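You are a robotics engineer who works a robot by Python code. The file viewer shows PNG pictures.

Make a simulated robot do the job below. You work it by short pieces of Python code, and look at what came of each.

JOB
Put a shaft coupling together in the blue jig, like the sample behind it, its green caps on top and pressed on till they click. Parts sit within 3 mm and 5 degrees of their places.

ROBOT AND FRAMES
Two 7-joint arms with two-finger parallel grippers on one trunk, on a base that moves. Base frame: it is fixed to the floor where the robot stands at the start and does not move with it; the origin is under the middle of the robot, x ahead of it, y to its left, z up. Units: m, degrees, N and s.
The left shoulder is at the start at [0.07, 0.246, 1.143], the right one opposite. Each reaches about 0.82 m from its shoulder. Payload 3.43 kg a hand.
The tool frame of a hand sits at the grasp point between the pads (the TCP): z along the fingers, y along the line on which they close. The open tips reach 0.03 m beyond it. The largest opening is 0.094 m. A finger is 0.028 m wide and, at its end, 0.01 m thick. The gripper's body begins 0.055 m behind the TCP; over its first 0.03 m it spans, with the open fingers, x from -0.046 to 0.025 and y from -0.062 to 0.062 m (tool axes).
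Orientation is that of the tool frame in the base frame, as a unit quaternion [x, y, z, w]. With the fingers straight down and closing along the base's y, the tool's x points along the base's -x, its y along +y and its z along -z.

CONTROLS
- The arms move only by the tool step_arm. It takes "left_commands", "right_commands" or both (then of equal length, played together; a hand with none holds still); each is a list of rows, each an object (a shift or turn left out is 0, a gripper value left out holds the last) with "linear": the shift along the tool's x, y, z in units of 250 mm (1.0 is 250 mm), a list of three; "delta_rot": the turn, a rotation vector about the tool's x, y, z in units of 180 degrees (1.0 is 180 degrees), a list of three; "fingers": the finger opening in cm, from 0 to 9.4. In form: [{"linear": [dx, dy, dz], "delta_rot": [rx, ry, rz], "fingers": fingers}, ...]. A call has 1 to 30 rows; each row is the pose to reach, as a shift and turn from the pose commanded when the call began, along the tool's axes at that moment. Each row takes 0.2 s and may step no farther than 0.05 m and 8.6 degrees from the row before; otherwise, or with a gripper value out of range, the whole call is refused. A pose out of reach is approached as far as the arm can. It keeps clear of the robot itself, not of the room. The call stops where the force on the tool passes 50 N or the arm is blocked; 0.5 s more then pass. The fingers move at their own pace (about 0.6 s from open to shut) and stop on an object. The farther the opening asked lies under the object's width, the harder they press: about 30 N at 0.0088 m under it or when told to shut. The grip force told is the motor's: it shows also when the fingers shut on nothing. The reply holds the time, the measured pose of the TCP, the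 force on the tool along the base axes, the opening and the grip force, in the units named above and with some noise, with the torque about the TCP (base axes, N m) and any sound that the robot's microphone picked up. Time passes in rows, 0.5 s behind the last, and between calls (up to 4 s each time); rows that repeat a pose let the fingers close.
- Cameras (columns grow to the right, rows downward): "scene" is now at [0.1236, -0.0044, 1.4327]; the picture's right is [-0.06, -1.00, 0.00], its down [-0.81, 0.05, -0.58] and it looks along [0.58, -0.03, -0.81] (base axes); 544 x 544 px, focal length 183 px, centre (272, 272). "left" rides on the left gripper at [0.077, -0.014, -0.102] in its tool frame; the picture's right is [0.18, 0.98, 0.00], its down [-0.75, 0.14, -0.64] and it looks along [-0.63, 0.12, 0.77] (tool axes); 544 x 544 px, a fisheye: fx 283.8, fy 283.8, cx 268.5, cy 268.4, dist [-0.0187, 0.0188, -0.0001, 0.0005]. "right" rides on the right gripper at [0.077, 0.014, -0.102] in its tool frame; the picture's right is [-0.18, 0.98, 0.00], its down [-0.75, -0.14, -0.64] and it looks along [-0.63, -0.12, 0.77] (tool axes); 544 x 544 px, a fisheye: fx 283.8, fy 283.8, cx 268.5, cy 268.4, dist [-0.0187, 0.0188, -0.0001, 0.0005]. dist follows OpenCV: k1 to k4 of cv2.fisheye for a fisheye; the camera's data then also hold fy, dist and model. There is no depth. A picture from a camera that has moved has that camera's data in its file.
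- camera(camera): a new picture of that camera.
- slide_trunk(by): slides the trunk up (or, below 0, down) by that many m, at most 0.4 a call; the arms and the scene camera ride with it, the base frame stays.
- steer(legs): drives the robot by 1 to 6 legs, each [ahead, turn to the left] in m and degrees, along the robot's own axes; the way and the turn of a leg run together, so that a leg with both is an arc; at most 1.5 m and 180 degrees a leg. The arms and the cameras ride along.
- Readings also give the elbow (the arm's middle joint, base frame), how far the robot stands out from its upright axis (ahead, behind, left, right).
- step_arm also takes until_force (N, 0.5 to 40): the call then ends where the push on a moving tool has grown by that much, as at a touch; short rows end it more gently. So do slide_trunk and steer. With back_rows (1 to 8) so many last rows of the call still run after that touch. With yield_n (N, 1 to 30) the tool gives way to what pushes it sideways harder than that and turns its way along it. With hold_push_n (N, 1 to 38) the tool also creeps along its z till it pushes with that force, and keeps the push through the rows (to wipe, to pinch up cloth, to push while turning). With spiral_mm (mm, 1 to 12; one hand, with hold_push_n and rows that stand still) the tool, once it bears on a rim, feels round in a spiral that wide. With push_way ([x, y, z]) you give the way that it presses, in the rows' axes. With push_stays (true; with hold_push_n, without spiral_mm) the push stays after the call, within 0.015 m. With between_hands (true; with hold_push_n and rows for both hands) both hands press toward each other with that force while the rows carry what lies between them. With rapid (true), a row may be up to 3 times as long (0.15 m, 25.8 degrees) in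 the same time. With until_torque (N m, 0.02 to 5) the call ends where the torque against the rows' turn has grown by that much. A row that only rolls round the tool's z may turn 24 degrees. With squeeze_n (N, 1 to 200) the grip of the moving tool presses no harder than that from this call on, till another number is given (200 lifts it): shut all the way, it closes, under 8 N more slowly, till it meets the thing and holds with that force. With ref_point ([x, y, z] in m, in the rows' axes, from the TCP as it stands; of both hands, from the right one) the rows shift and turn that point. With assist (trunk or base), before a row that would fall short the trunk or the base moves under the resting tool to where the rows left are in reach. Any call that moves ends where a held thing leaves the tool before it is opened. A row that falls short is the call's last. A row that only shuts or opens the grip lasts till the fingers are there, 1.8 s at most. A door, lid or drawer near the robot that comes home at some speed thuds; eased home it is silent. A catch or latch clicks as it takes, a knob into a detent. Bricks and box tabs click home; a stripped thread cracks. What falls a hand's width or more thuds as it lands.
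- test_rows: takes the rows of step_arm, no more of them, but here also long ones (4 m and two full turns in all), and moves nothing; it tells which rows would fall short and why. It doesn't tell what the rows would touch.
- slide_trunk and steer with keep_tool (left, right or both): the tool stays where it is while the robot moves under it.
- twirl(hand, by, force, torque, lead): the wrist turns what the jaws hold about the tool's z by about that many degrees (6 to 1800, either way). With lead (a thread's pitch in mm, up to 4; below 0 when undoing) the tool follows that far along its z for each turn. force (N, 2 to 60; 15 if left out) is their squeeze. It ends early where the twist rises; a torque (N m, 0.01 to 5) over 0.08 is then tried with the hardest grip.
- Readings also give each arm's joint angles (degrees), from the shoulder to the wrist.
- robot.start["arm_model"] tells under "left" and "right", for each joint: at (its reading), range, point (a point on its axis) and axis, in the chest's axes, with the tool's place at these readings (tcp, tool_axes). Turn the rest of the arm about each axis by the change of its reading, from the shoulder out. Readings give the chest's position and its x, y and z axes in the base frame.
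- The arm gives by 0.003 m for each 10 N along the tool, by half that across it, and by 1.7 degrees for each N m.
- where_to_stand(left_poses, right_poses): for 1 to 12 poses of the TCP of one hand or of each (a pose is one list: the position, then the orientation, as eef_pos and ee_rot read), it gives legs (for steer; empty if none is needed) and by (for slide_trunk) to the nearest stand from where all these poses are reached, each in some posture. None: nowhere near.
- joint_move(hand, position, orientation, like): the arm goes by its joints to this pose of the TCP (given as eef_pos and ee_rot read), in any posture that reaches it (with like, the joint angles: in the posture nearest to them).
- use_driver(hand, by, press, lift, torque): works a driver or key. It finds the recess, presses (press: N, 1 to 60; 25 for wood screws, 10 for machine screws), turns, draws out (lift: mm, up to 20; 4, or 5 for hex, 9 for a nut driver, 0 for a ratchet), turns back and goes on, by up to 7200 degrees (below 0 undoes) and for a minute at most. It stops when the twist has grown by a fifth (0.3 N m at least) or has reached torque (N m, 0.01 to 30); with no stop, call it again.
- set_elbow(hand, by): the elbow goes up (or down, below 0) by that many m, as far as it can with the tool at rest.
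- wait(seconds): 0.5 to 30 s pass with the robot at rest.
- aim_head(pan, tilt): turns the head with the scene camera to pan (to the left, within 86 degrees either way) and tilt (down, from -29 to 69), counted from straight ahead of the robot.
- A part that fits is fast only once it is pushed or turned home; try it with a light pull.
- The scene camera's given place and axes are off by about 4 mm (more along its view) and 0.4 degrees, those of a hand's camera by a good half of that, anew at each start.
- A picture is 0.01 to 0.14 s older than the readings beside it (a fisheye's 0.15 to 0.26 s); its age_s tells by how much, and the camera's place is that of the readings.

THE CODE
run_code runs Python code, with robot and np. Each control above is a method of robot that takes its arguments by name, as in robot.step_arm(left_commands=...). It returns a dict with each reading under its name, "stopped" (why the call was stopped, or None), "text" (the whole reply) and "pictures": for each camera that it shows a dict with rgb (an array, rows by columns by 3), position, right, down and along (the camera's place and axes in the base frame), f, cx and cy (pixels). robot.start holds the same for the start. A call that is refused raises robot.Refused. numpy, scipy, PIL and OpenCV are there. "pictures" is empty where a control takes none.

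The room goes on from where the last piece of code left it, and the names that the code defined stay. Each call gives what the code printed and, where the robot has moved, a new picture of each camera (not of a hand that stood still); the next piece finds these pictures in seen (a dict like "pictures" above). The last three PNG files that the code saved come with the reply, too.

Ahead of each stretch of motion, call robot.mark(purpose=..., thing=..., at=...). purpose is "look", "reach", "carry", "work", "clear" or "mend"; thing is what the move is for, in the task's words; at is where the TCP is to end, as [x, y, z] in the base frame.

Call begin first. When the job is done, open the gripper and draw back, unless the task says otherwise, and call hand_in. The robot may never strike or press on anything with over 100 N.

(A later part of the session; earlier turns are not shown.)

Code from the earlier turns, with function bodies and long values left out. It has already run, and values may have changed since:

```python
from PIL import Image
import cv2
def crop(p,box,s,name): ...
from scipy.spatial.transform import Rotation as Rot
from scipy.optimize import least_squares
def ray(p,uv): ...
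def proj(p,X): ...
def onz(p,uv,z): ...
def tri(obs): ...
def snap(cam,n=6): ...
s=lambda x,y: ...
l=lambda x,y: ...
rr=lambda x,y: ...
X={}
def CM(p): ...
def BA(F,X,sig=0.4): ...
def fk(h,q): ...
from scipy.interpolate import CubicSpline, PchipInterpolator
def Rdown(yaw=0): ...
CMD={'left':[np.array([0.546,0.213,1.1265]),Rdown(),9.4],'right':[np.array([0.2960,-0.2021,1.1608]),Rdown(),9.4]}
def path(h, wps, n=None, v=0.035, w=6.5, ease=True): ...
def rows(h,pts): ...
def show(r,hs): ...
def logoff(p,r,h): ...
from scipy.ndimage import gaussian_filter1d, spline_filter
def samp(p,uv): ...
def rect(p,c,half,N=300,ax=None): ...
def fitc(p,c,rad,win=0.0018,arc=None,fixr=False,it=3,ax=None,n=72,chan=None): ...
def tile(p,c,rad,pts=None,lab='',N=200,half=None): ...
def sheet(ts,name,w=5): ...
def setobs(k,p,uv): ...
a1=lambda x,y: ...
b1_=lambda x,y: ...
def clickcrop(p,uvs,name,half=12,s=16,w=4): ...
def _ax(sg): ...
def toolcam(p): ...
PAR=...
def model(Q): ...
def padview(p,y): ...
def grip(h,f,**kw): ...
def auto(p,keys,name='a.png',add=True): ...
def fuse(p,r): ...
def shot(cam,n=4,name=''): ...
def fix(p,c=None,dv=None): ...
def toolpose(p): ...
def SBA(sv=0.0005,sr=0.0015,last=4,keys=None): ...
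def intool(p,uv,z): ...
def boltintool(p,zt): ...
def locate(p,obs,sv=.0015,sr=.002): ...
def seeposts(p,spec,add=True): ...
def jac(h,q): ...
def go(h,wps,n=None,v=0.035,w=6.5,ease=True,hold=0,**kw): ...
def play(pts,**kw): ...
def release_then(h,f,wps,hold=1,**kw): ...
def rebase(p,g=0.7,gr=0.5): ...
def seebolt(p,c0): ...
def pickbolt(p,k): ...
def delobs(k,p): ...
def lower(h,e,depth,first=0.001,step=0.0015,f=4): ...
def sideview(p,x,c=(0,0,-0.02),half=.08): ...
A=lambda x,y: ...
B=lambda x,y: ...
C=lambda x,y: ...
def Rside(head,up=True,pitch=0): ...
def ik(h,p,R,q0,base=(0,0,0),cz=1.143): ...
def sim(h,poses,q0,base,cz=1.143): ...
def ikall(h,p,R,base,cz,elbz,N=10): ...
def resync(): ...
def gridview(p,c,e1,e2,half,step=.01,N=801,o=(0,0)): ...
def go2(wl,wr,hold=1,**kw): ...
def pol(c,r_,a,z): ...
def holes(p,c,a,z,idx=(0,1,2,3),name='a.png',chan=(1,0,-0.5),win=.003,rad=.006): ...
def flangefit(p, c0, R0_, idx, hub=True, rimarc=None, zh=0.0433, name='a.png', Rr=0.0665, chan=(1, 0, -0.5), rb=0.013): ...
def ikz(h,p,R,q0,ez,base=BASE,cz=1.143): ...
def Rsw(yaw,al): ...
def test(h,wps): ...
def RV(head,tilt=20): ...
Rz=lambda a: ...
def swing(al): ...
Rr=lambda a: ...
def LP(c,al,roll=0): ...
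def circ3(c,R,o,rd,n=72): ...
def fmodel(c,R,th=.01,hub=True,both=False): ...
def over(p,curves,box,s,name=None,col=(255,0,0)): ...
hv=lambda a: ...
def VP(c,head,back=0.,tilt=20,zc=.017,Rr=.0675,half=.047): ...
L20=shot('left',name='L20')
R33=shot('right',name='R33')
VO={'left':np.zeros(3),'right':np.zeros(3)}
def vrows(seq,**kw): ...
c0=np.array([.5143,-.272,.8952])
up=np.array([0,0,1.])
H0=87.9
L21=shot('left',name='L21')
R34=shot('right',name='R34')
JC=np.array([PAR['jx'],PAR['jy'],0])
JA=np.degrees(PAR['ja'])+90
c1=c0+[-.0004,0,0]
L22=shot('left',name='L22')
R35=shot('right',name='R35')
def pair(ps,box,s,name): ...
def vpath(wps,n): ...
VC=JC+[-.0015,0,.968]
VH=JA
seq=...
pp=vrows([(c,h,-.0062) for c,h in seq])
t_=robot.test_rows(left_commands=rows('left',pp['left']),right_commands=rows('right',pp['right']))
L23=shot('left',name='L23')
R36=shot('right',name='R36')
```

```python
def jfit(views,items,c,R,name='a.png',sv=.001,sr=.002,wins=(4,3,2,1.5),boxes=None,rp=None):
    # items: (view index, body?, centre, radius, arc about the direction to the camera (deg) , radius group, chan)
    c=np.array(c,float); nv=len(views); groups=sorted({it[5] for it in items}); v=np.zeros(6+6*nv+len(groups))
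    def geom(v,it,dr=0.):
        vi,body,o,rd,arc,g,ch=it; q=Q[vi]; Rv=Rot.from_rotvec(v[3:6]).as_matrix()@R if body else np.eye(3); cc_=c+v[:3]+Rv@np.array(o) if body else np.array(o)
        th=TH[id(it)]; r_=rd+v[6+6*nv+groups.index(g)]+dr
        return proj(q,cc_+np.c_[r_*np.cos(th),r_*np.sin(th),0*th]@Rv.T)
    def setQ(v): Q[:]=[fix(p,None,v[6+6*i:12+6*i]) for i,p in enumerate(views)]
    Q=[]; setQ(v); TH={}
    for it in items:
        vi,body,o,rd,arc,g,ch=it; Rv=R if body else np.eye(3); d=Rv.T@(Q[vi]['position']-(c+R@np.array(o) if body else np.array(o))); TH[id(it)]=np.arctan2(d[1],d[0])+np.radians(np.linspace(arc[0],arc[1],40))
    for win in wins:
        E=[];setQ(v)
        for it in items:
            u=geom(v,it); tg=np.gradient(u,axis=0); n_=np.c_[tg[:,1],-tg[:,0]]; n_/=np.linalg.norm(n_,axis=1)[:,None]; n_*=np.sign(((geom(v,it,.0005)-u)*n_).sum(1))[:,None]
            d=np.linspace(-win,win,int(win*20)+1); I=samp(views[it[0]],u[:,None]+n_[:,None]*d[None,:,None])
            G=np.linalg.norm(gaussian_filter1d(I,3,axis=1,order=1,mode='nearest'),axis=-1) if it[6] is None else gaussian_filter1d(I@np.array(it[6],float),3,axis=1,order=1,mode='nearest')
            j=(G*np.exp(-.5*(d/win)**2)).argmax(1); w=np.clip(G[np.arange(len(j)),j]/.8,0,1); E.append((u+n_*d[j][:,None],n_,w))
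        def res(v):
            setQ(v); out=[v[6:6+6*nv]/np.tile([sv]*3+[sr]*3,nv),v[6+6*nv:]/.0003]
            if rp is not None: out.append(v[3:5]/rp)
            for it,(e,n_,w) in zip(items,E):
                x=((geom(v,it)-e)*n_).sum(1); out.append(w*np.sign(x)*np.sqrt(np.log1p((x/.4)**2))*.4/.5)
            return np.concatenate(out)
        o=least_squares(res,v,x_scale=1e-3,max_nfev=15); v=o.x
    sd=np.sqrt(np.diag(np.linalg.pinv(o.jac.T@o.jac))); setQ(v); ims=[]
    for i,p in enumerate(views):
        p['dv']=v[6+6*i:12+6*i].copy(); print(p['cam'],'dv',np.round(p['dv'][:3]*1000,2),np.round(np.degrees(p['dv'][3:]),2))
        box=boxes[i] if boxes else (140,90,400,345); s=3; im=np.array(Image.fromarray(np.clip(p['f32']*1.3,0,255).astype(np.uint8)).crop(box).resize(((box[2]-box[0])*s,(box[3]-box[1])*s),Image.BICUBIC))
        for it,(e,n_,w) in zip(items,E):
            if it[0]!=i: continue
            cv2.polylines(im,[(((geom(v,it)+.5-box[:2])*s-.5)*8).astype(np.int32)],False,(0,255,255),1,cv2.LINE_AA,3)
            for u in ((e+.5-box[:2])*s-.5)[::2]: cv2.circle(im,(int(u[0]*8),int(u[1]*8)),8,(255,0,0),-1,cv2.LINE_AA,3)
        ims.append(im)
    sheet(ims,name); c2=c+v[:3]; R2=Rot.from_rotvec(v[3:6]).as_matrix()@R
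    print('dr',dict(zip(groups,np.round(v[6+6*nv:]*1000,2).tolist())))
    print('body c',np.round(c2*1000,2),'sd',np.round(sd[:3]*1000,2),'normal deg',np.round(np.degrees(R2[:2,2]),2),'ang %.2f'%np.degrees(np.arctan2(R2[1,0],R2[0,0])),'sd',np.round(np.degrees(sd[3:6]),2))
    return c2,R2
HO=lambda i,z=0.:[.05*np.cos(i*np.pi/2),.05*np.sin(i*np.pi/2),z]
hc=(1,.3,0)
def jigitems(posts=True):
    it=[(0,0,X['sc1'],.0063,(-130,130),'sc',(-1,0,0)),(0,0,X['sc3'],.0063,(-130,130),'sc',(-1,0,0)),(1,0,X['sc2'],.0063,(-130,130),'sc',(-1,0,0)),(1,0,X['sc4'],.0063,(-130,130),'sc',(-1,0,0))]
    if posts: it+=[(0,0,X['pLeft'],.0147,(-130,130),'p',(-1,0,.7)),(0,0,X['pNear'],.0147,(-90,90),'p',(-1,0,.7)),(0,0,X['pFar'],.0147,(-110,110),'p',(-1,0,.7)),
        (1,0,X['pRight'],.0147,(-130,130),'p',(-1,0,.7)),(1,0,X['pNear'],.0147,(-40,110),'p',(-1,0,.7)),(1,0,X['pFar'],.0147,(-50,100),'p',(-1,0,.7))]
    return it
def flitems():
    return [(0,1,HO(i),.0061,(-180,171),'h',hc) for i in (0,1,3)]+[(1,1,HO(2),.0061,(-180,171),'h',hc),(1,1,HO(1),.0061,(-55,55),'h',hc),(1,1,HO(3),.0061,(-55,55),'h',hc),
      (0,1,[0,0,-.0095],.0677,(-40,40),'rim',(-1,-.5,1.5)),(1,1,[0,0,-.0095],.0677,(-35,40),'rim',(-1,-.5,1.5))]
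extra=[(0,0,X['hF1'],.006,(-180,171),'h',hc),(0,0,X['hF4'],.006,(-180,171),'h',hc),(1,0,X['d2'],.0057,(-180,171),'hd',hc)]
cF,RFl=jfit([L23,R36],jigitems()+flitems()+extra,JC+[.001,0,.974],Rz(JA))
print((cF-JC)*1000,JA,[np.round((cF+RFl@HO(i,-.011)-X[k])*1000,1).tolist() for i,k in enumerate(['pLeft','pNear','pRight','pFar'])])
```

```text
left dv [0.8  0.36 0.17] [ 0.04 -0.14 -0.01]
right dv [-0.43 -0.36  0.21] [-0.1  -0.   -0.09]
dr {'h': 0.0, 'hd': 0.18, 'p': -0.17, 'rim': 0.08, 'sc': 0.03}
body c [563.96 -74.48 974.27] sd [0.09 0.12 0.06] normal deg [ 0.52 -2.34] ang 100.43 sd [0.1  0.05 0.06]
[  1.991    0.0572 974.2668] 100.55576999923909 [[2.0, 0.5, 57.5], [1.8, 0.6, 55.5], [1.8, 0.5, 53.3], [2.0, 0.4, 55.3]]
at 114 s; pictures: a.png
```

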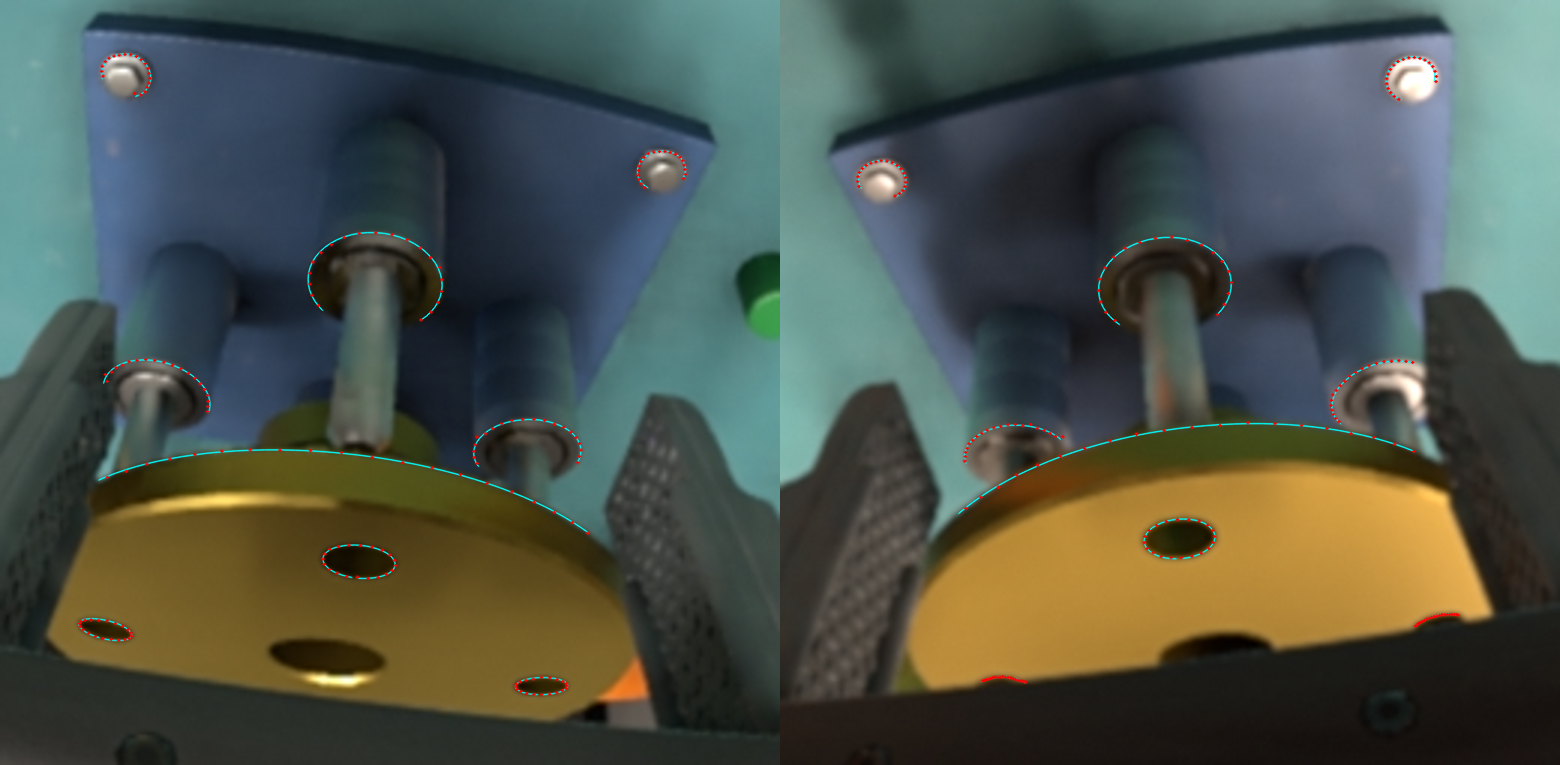

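```python
def vmove(dc,dh=0.,dvl=0.,n=3,hold=1,back=None,**kw):
    global VC,VH,VB
    out={'left':[],'right':[]}; v0=VO['left'].copy(); b1=VB if back is None else back
    for u in list(np.arange(1,n+1)/n)+[1]*hold:
        VO['left']=v0+up*dvl*u; pp=vrows([(VC+np.array(dc)*u,VH+dh*u,VB+(b1-VB)*u)],**VK)
        for h in out: out[h]+=pp[h]
    VC=VC+np.array(dc); VH+=dh; VB=b1
    return play(out,**kw)
VB=-.0062; VK={}
def rep(c,R,th=.011): print([np.round((c+R@HO(i,-th)-X[k])*1000,1).tolist() for i,k in enumerate(['pLeft','pNear','pRight','pFar'])])
r=vmove([-.0019,-.0004,-.003],.12,-.004)
L24=shot('left',name='L24'); R37=shot('right',name='R37')
cF,RFl=jfit([L24,R37],jigitems()+flitems()+extra,JC+[0,0,.969],Rz(JA)); rep(cF,RFl)
```

```text
t 115.4 stopped: None {}
left pos [0.549, -0.0088, 0.972] err mm [ 1.8  5.9 -3.3] rot err [ 1.01  0.4  -0.52] F [-3.8, 20.9, -8.0] M [0.44, -0.07, 0.06] w 0.0942 1.6 q [119.4, 17.6, 62.9, 105.8, -47.2, -57.0, 5.2] elb [0.4113, 0.3407, 1.2688]
right pos [0.5738, -0.1416, 0.9729] err mm [ 3.8 -5.8 -3.4] rot err [-1.32  0.32 -0.55] F [4.7, -20.3, -8.5] M [-0.55, 0.08, -0.11] w 0.0941 0.4 q [125.2, 58.8, 52.4, 117.1, -41.3, -75.4, -28.2] elb [0.3765, -0.4529, 1.2262]
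["left joints allow a turn about the tool's z of: [200.0, -230.0]", "right joints allow a turn about the tool's z of: [280.0, -150.0]"]
fuse left [ 0.6 -0.2  0.2] [-0.14  0.15 -0.19]
fuse right [-0.4  0.6 -0.4] [-0.02  0.08 -0.08]
left dv [ 1.54  0.03 -0.06] [ 0.03 -0.08 -0.01]
right dv [ 0.13 -0.13 -0.46] [-0.16 -0.12 -0.1 ]
dr {'h': 0.01, 'hd': 0.19, 'p': -0.13, 'rim': 0.01, 'sc': 0.07}
body c [562.52 -74.81 969.94] sd [0.08 0.12 0.06] normal deg [ 0.2  -0.72] ang 100.53 sd [0.1  0.05 0.06]
[[0.5, -0.1, 51.7], [0.5, -0.1, 51.1], [0.5, -0.2, 50.4], [0.6, -0.1, 51.0]]
at 115 s; pictures: scene, left, a.png
```

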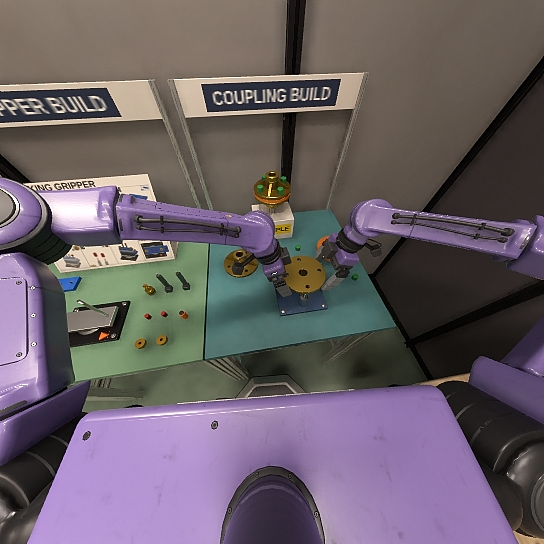

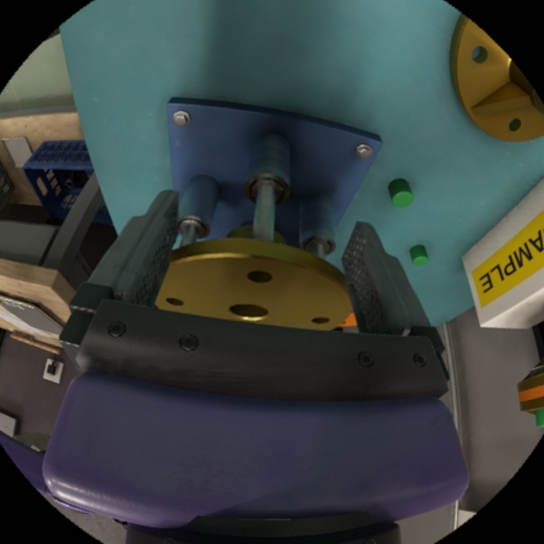

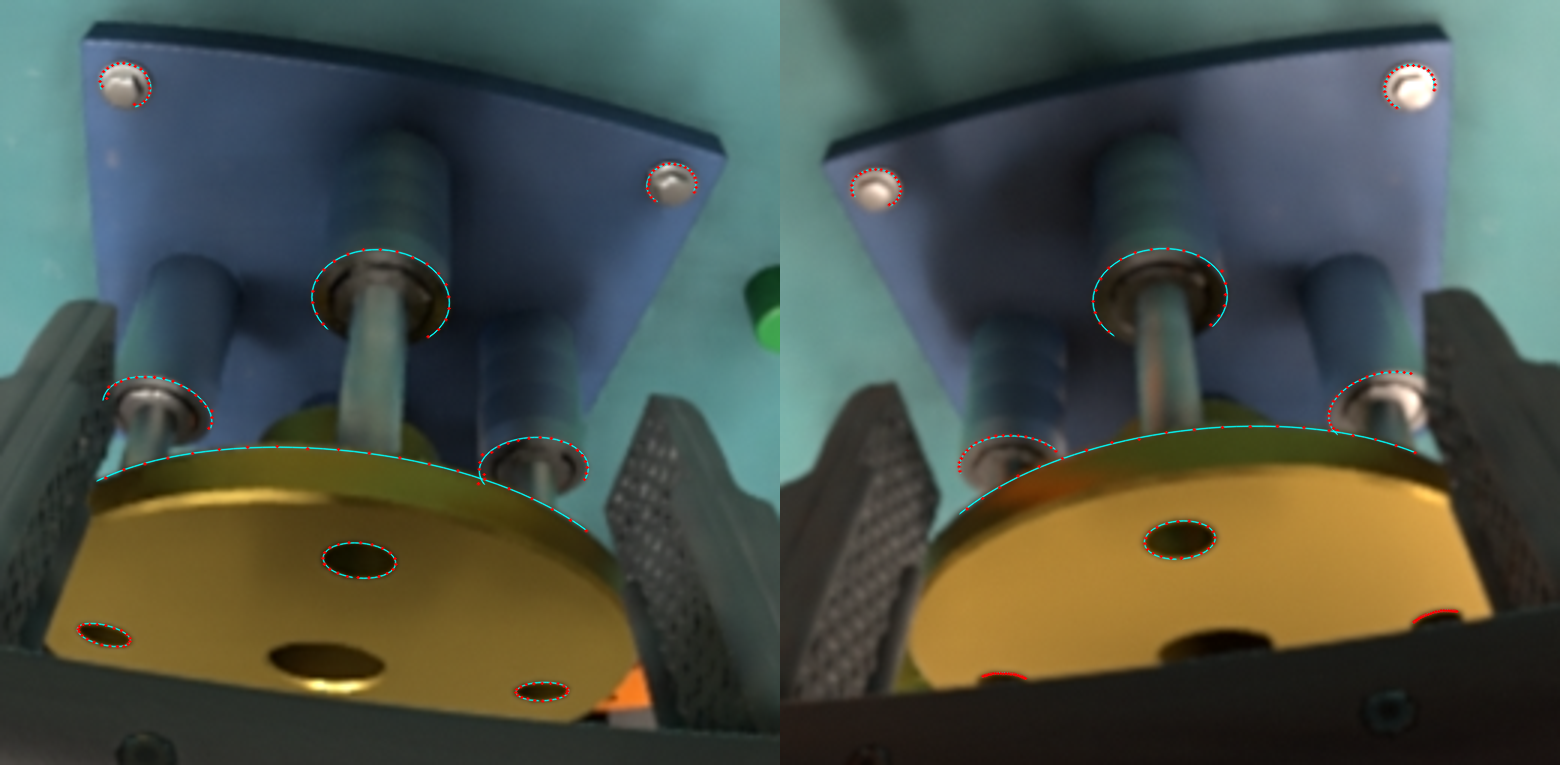

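```python
r=vmove([-.0004,0,-.017],0,-.0008,n=7,hold=0,until_force=5)
L25=shot('left',name='L25'); R38=shot('right',name='R38')
Image.fromarray(np.vstack([np.array(Image.fromarray(p['rgb']).crop((130,130,410,345)).resize((840,645),Image.BICUBIC)) for p in (L25,R38)])).save('b.png')
def items2(): return jigitems(False)+[(0,0,X['pLeft'],.0147,(-100,100),'p',(-1,0,.7)),(1,0,X['pRight'],.0147,(-100,100),'p',(-1,0,.7))]
cF,RFl=jfit([L25,R38],items2()+flitems()+extra,JC+[0,0,cF[2]-.0174],Rz(JA)); rep(cF,RFl)
```

```text
t 117.3 stopped: None {}
left pos [0.5482, -0.0094, 0.9523] err mm [ 1.4  5.3 -5.2] rot err [ 1.18  0.14 -0.21] F [-4.6, 20.1, -10.1] M [0.45, -0.13, 0.05] w 0.0942 1.4 q [118.1, 16.8, 61.1, 106.0, -49.7, -54.4, 5.1] elb [0.4156, 0.3383, 1.2635]
right pos [0.5726, -0.1423, 0.9574] err mm [ 3.  -6.5 -1.9] rot err [-1.16  0.33 -0.55] F [4.4, -20.3, -9.1] M [-0.41, 0.09, -0.11] w 0.0941 0.3 q [123.5, 58.6, 51.5, 117.2, -43.6, -72.8, -29.2] elb [0.3769, -0.4528, 1.2196]
["left joints allow a turn about the tool's z of: [200.0, -230.0]", "right joints allow a turn about the tool's z of: [290.0, -150.0]"]
fuse left [-0.1 -0.9 -0.6] [-0.02 -0.16  0.15]
fuse right [ 0.7 -1.1  2.1] [-0.07  0.12 -0.08]
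left dv [ 0.93  0.25 -0.22] [ 0.07 -0.01 -0.04]
right dv [ 0.9  -0.24  0.35] [-0.08 -0.18 -0.05]
dr {'h': 0.08, 'hd': 0.24, 'p': -0.18, 'rim': 0.09, 'sc': 0.07}
body c [561.38 -74.31 952.18] sd [0.1  0.14 0.08] normal deg [-0.29  1.47] ang 100.65 sd [0.11 0.06 0.06]
[[-0.6, -0.0, 32.0], [-0.6, -0.1, 33.3], [-0.4, -0.1, 34.6], [-0.5, 0.0, 33.3]]
at 117 s; pictures: scene, right, left, b.png, a.png
```

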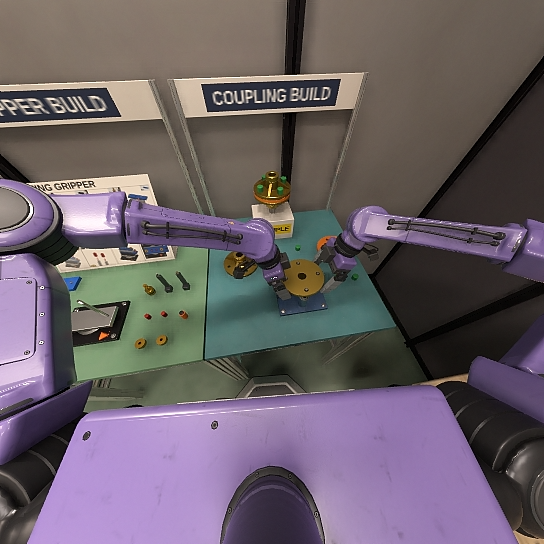

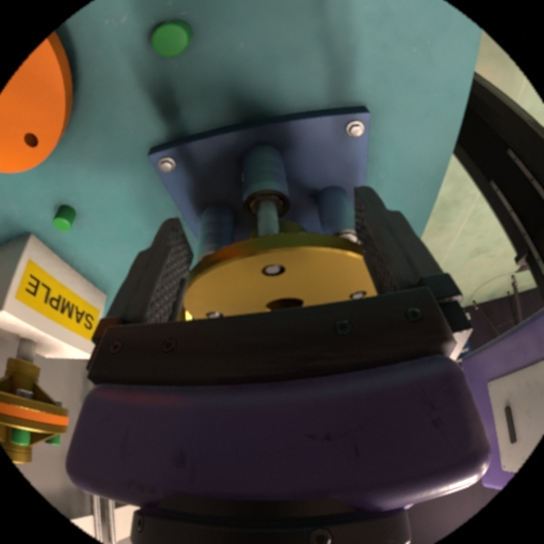

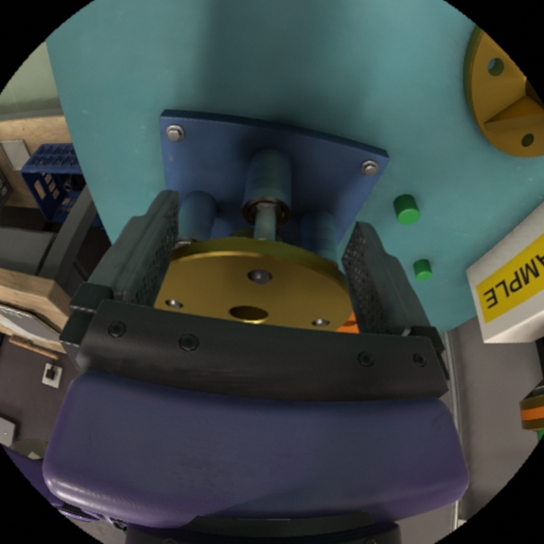

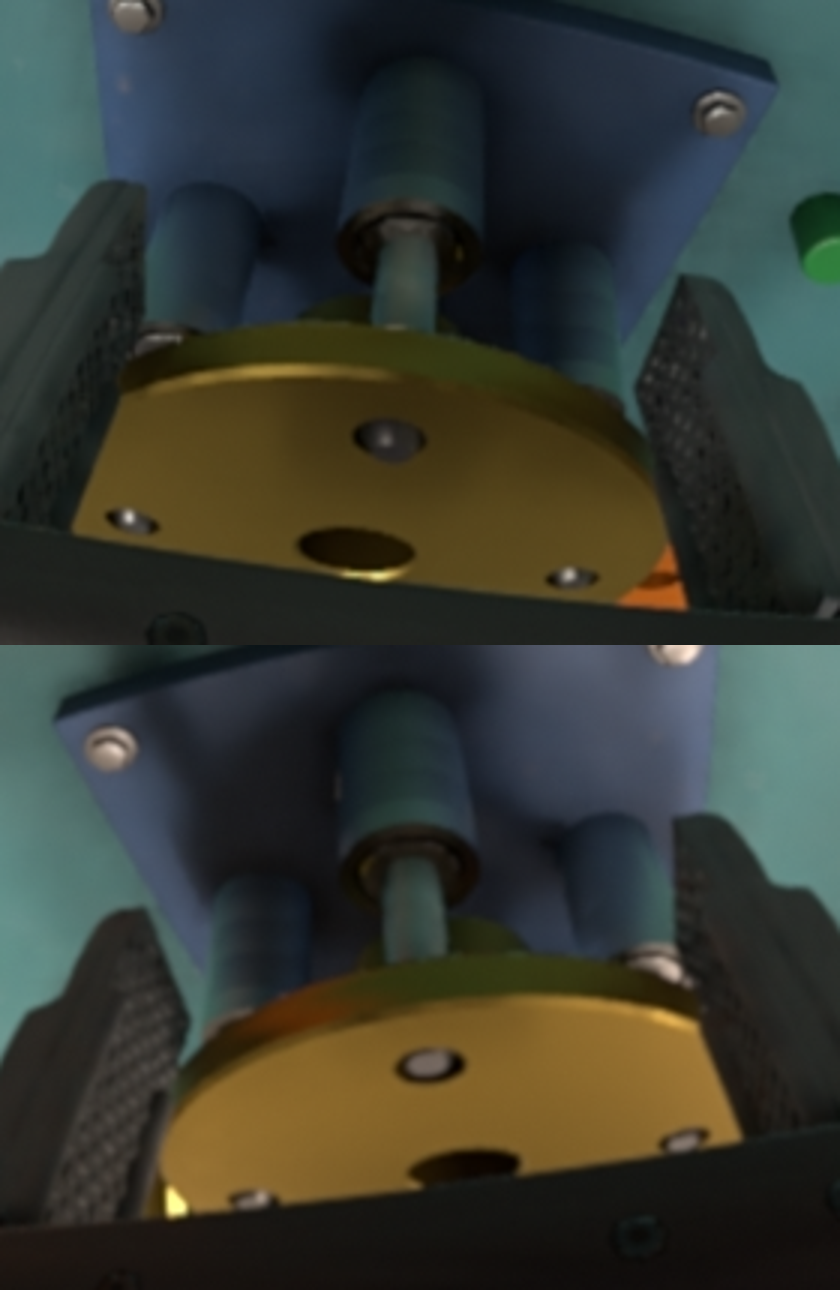

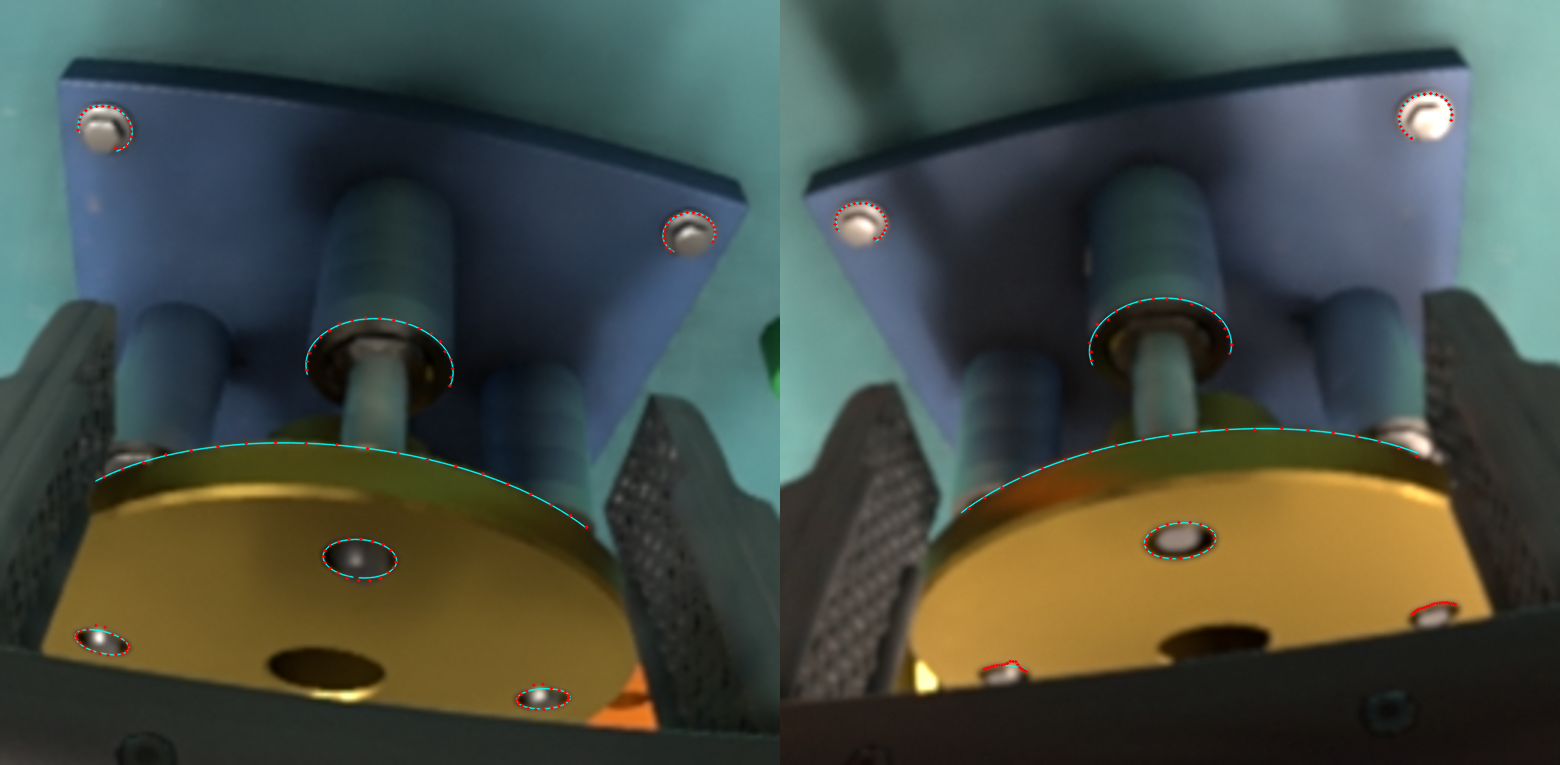

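```python
r=vmove([.0004,0,-.0365],0,.002,n=10,hold=1,until_force=12)
L26=shot('left',name='L26'); R39=shot('right',name='R39')
Image.fromarray(np.vstack([np.array(Image.fromarray(p['rgb']).crop((130,130,410,345)).resize((840,645),Image.BICUBIC)) for p in (L26,R39)])).save('b.png')
```

```text
t 120.0 stopped: None {}
left pos [0.5489, -0.0086, 0.9223] err mm [ 1.7  6.1 -0.7] rot err [ 0.92  0.21 -0.14] F [-1.5, 22.8, -1.5] M [0.25, 0.0, 0.0] w 0.0942 1.4 q [114.7, 15.5, 59.1, 105.2, -54.5, -50.7, 5.5] elb [0.4253, 0.3316, 1.2473]
right pos [0.5731, -0.1416, 0.9238] err mm [ 3.1 -5.8  1. ] rot err [-0.86 -0.11 -0.22] F [3.4, -22.7, 2.0] M [-0.28, 0.0, 0.04] w 0.0941 0.1 q [119.4, 57.9, 49.8, 116.5, -48.4, -67.2, -32.1] elb [0.3888, -0.4534, 1.2117]
["left joints allow a turn about the tool's z of: [190.0, -230.0]", "right joints allow a turn about the tool's z of: [290.0, -150.0]"]
fuse left [ 2.4 -0.3 -0.6] [ 0.01 -0.02 -0.02]
fuse right [-0.3  0.7  1.2] [-0.11 -0.07  0.02]
at 120 s; pictures: scene, right, left, b.png
```

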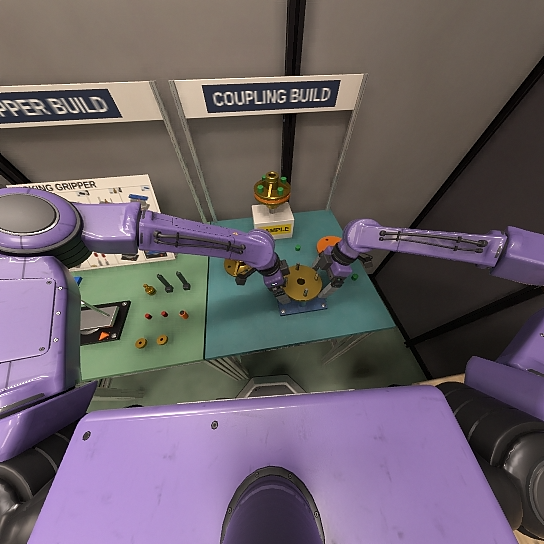

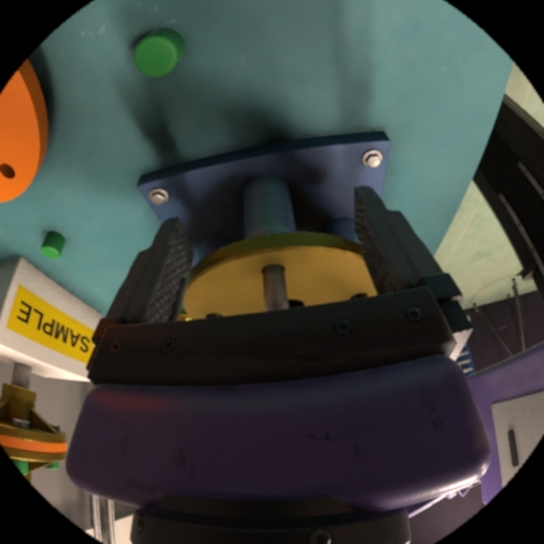

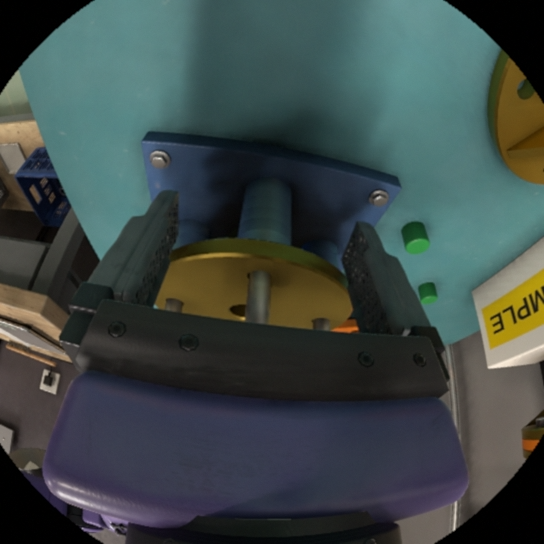

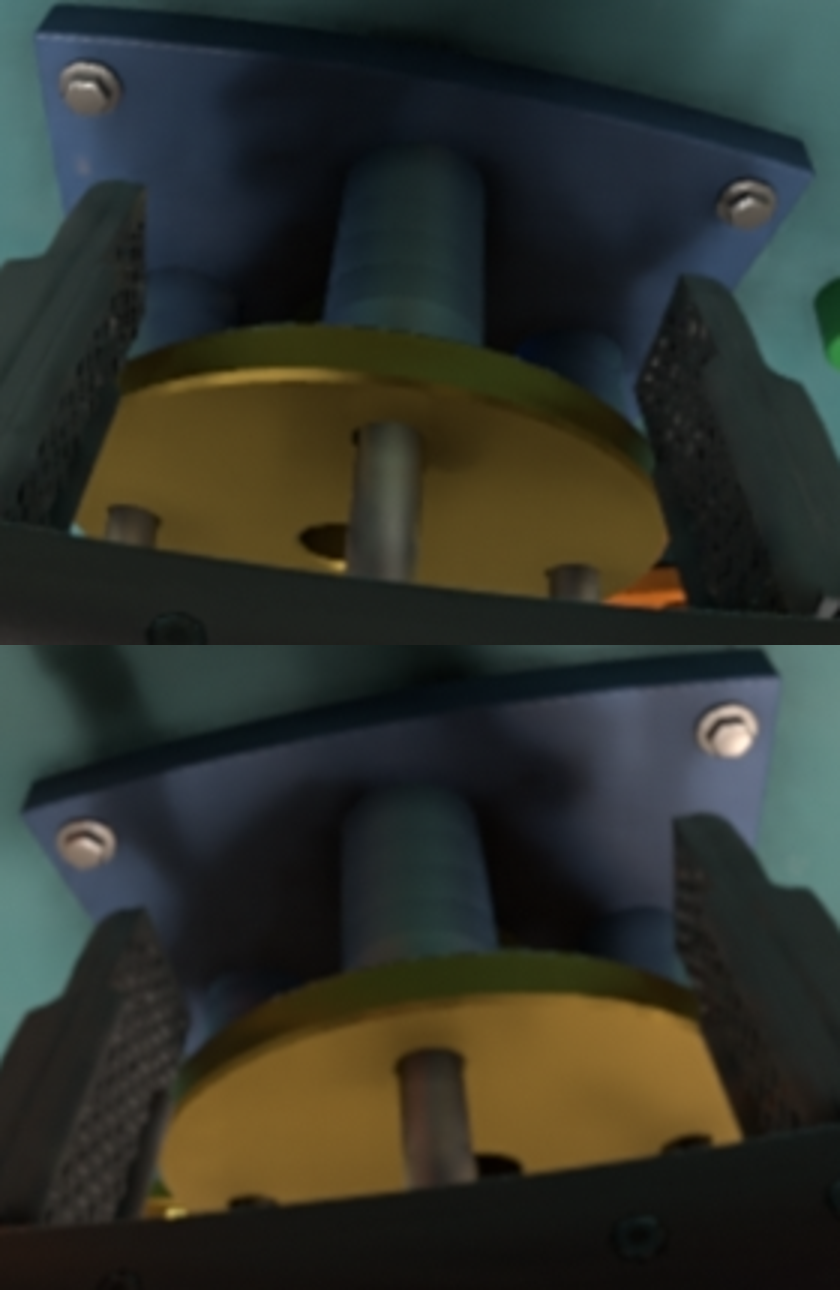

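```python
robot.mark(purpose='clear',thing='lower flange',at=[float(x) for x in VP(VC+up*.06,VH+180,.015)[0]])
pp=vrows([(VC+up*z,VH,b) for z,b in [(0,-.003),(0,.002),(.002,.009),(.015,.015),(.04,.017)]])
DC=np.array([PAR['dx'],PAR['dy'],PAR['dz']]); HD=71.
def dpose(rtip,zt_,pitch,w):
    R=Rside(HD,True,pitch); tip=np.array([DC[0],DC[1],zt_])-hv(HD)*rtip; return tip-R@np.array([0,-(w/200+.0007),.0297]),R,w
sv={h:list(CMD[h]) for h in CMD}
for h in CMD: CMD[h]=list(pp[h][-1])
pre=dpose(.082,.869,6,2.2)
pr=path('right',[([.62,-.22,1.02],RV(262,28),7.),([.705,-.35,.95],Rside(HD,True,20),2.2),pre],n=24); pl=path('left',[([.56,-.02,1.085],RV(JA,5),None)],n=8); pl+=[pl[-1]]*16
CMD.update(sv); pp={'left':pp['left']+pl+[pl[-1]],'right':pp['right']+pr+[pr[-1]]}
t_=robot.test_rows(left_commands=rows('left',pp['left']),right_commands=rows('right',pp['right'])); print(t_['text'])
def hull(p,R,f):
    w=f/200+.015; P_=[[x,y,z] for x in (-.014,.014) for y in (-w,w) for z in (.002,-.055)]+[[x,y,.03] for x in (-.014,.014) for y in (-w+.004,w-.004)]+[[x,y,z] for x in (-.046,.025) for y in (-.047,.047) for z in (-.055,-.12)]+[[x,y,z] for x in (.06,.105) for y in (-.01,.04) for z in (-.085,-.14)]
    return p+np.array(P_)@R.T
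for p,R,f in pr[6:]:
    H_=hull(p,R,f); on=((H_[:,:2]-[.4464,-.3774])@[-.184,.983])>-.008; print(np.round(p,3),round(H_[on,2].min(),3) if on.any() else None)
```

```text
every row is in reach
[ 0.636 -0.245  1.019] 0.98
[ 0.643 -0.258  1.018] 0.976
[ 0.65  -0.271  1.016] 0.972
[ 0.656 -0.283  1.013] 0.968
[ 0.661 -0.295  1.01 ] 0.964
[ 0.667 -0.306  1.006] 0.96
[ 0.671 -0.316  1.001] 0.955
[ 0.676 -0.325  0.996] 0.951
[ 0.681 -0.332  0.99 ] 0.946
[ 0.685 -0.339  0.983] 0.941
[ 0.69  -0.344  0.975] 0.936
[ 0.695 -0.348  0.966] 0.93
[ 0.701 -0.35   0.957] 0.924
[ 0.707 -0.349  0.946] 0.915
[ 0.711 -0.343  0.922] 0.894
[ 0.715 -0.337  0.901] 0.874
[ 0.717 -0.333  0.888] 0.862
[ 0.717 -0.332  0.884] 0.858
at 120 s; pictures: scene
```

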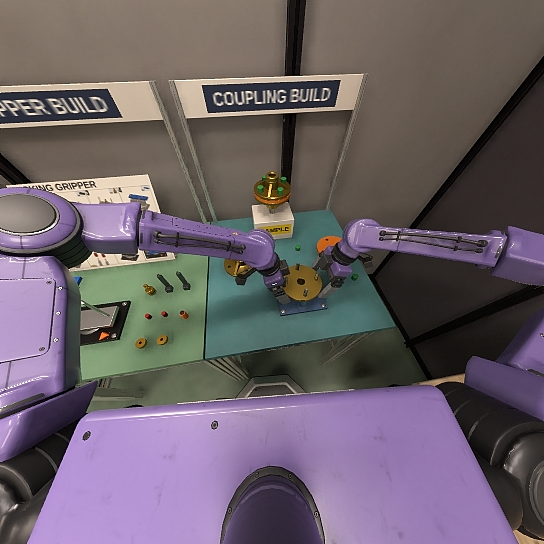

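```python
r=play({h:pp[h][:5] for h in pp})
robot.mark(purpose='reach',thing='orange disc',at=[float(x) for x in dpose(.054,.863,6,2.2)[0]])
r=play({h:pp[h][5:]+[pp[h][-1]] for h in pp})
L27=shot('left',name='L27'); R40=shot('right',name='R40')
crop(R40,(170,90,350,330),5,'b.png'); crop(L27,(150,90,400,290),4,'c.png')
```

```text
t 121.7 stopped: None {}
left pos [0.5435, 0.0068, 0.9622] err mm [ 0.6 -1.3 -0.8] rot err [ 0.03  0.19 -0.25] F [-0.9, 0.5, 0.1] M [-0.05, -0.01, -0.03] w 0.0939 0.0 q [118.7, 21.5, 61.5, 109.2, -50.0, -54.8, 4.4] elb [0.4063, 0.3604, 1.2647]
right pos [0.5742, -0.1583, 0.9633] err mm [-0.1  0.3  0.5] rot err [ 0.13 -0.01 -0.29] F [1.3, 0.1, -0.8] M [-0.01, 0.01, 0.01] w 0.094 0.0 q [123.9, 62.2, 51.7, 117.0, -42.5, -74.9, -31.7] elb [0.3659, -0.4652, 1.214]
["left joints allow a turn about the tool's z of: [200.0, -240.0]", "right joints allow a turn about the tool's z of: [290.0, -150.0]"]
t 126.9 stopped: None {}
left pos [0.5622, -0.021, 1.0847] err mm [ 2.2 -1.  -0.3] rot err [-0.44 -0.14  0.09] F [-0.4, 0.4, 0.0] M [0.0, 0.0, 0.02] w 0.0939 0.0 q [130.5, 6.9, 67.4, 88.2, -21.5, -87.1, 9.3] elb [0.3906, 0.2807, 1.3229]
right pos [0.7172, -0.3334, 0.8838] err mm [-0.2 -1.7  0.1] rot err [-0.13  0.17  0.08] F [-0.2, 0.0, -0.7] M [0.0, 0.03, 0.0] w 0.0216 0.1 q [82.6, 59.8, 51.9, 56.5, 55.0, -90.4, -11.1] elb [0.3881, -0.4563, 1.1009]
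["left joints allow a turn about the tool's z of: [240.0, -170.0]", "right joints allow a turn about the tool's z of: [180.0, -170.0]"]
fuse left [ 2.2  0.5 -1.2] [-0.08 -0.05  0.05]
fuse right [-0.8  1.2  0.9] [ 0.05 -0.06  0.  ]
at 127 s; pictures: scene, right, left, b.png, c.png
```

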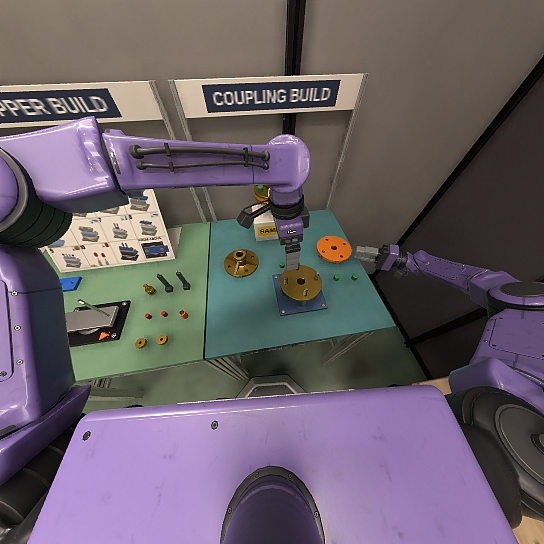

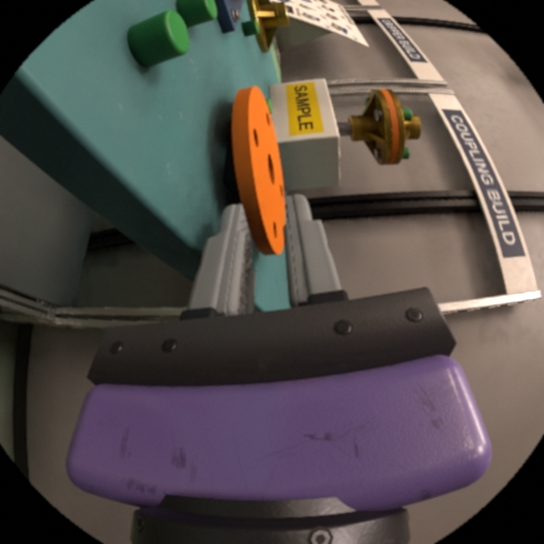

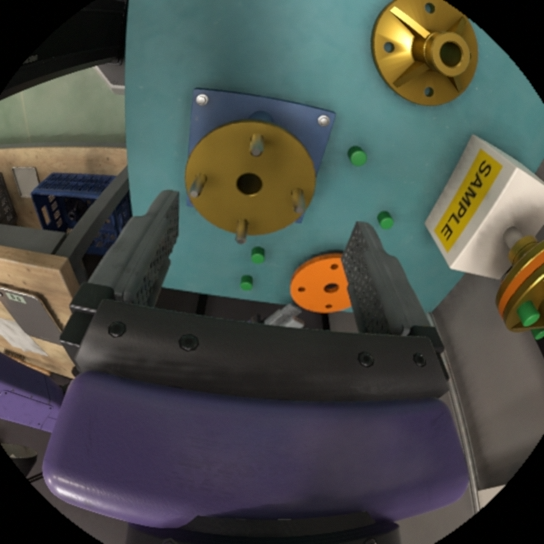

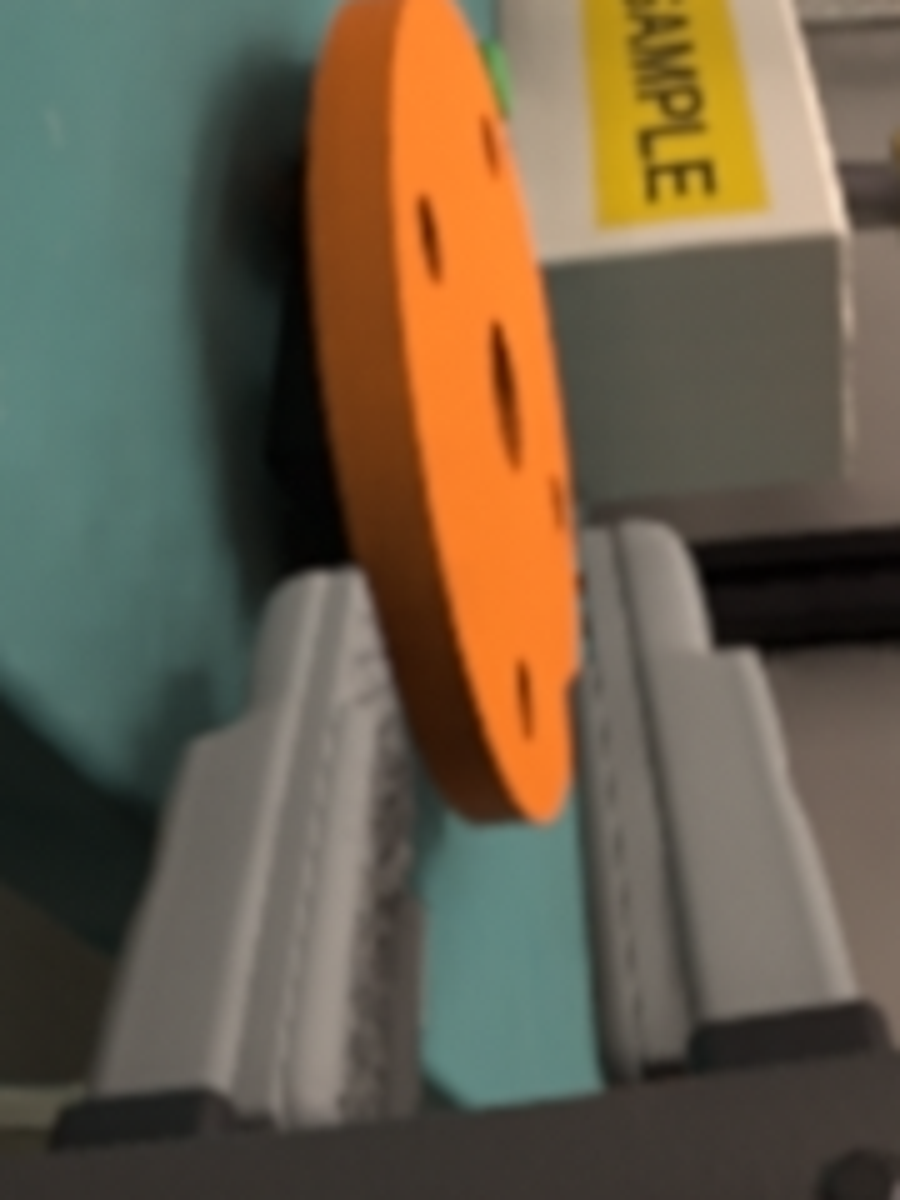

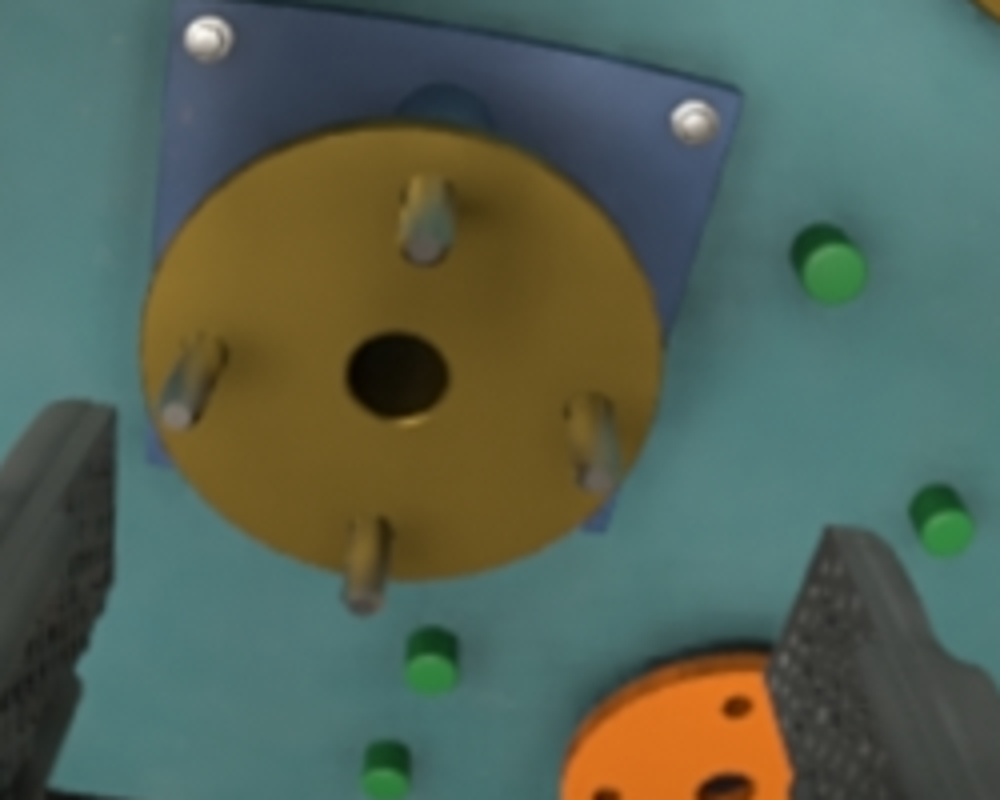

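```python
DA=np.degrees(PAR['da']); oc=(-1,0,1)
for th in (.010,.011):
    its=[(0,0,DC,.068,(-75,75),'r',(1,1,0)if 0 else (-1,-1,0)),(0,0,DC-up*th,.068,(-75,75),'r',oc),(0,0,DC,.068,(190,270),'r',oc),(0,0,X['d1'],.0057,(-180,171),'h',(1,0,0)),(0,0,X['d4'],.0057,(-180,171),'h',(1,0,0)),(0,0,DC,.0125,(-180,171),'c',(1,0,0))]
    jfit([R40],its,DC,np.eye(3),boxes=[(120,0,350,270)],sv=.0015)
t,R=toolpose(R40); w=.0216/2
for nm,o in [('tip top',[0,-w-.0007,.0297]),('tip bottom',[0,-w-.0107,.027]),('thick',[0,-w-.015,.002])]: x=t+R@o; print(nm,x,np.linalg.norm((x-DC)[:2]))
x=onz(fix(R40),(170+268/5-.5,90+458/5-.5),.8495); print('block corner',x-DC,np.linalg.norm((x-DC)[:2]))
cp=X['cap4'].copy(); d=fix(R40)['position']-cp; d[2]=0; d/=np.linalg.norm(d); cp[2]=.86
d2=fix(R40)['position']-DC; d2[2]=0; d2/=np.linalg.norm(d2)
sheet([gridview(R40,cp,[0,0,1],[d[1],-d[0],0],.02,step=.005,N=601,o=(.86,0)),gridview(R40,np.r_[DC[:2],.86]+d2*.068,[0,0,1],[d2[1],-d2[0],0],.02,step=.005,N=601,o=(.86,0))],'b.png')
im=np.clip(R40['f32'][90:260,190:300]**.5*20,0,255).astype(np.uint8); Image.fromarray(im).resize((660,1020),Image.BICUBIC).save('c.png')
```

```text
right dv [0.02 0.51 1.61] [-0.11  0.09  0.01]
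dr {'c': -0.23, 'h': 0.3, 'r': -0.0}
body c [ 7.5327e+02 -5.1061e+06 -1.0017e+08] sd [0. 0. 0.] normal deg [-17.03 -39.22] ang 177.91 sd [0. 0. 0.]
right dv [-0.53 -0.09  1.56] [-0.11  0.02  0.01]
dr {'c': -0.21, 'h': 0.34, 'r': -0.02}
body c [ 7.5327e+02 -1.9089e+11  5.6164e+11] sd [0. 0. 0.] normal deg [-30.11 -22.08] ang -163.34 sd [0. 0. 0.]
tip top [ 0.7262 -0.3074  0.87  ] 0.08440775305464647
tip bottom [ 0.7249 -0.3109  0.8604] 0.08819449849872107
thick [ 0.7167 -0.3349  0.8589] 0.11351621196201087
block corner [-0.0264 -0.0384 -0.0254] 0.04658141044168573
at 127 s; pictures: a.png, b.png, c.png
```

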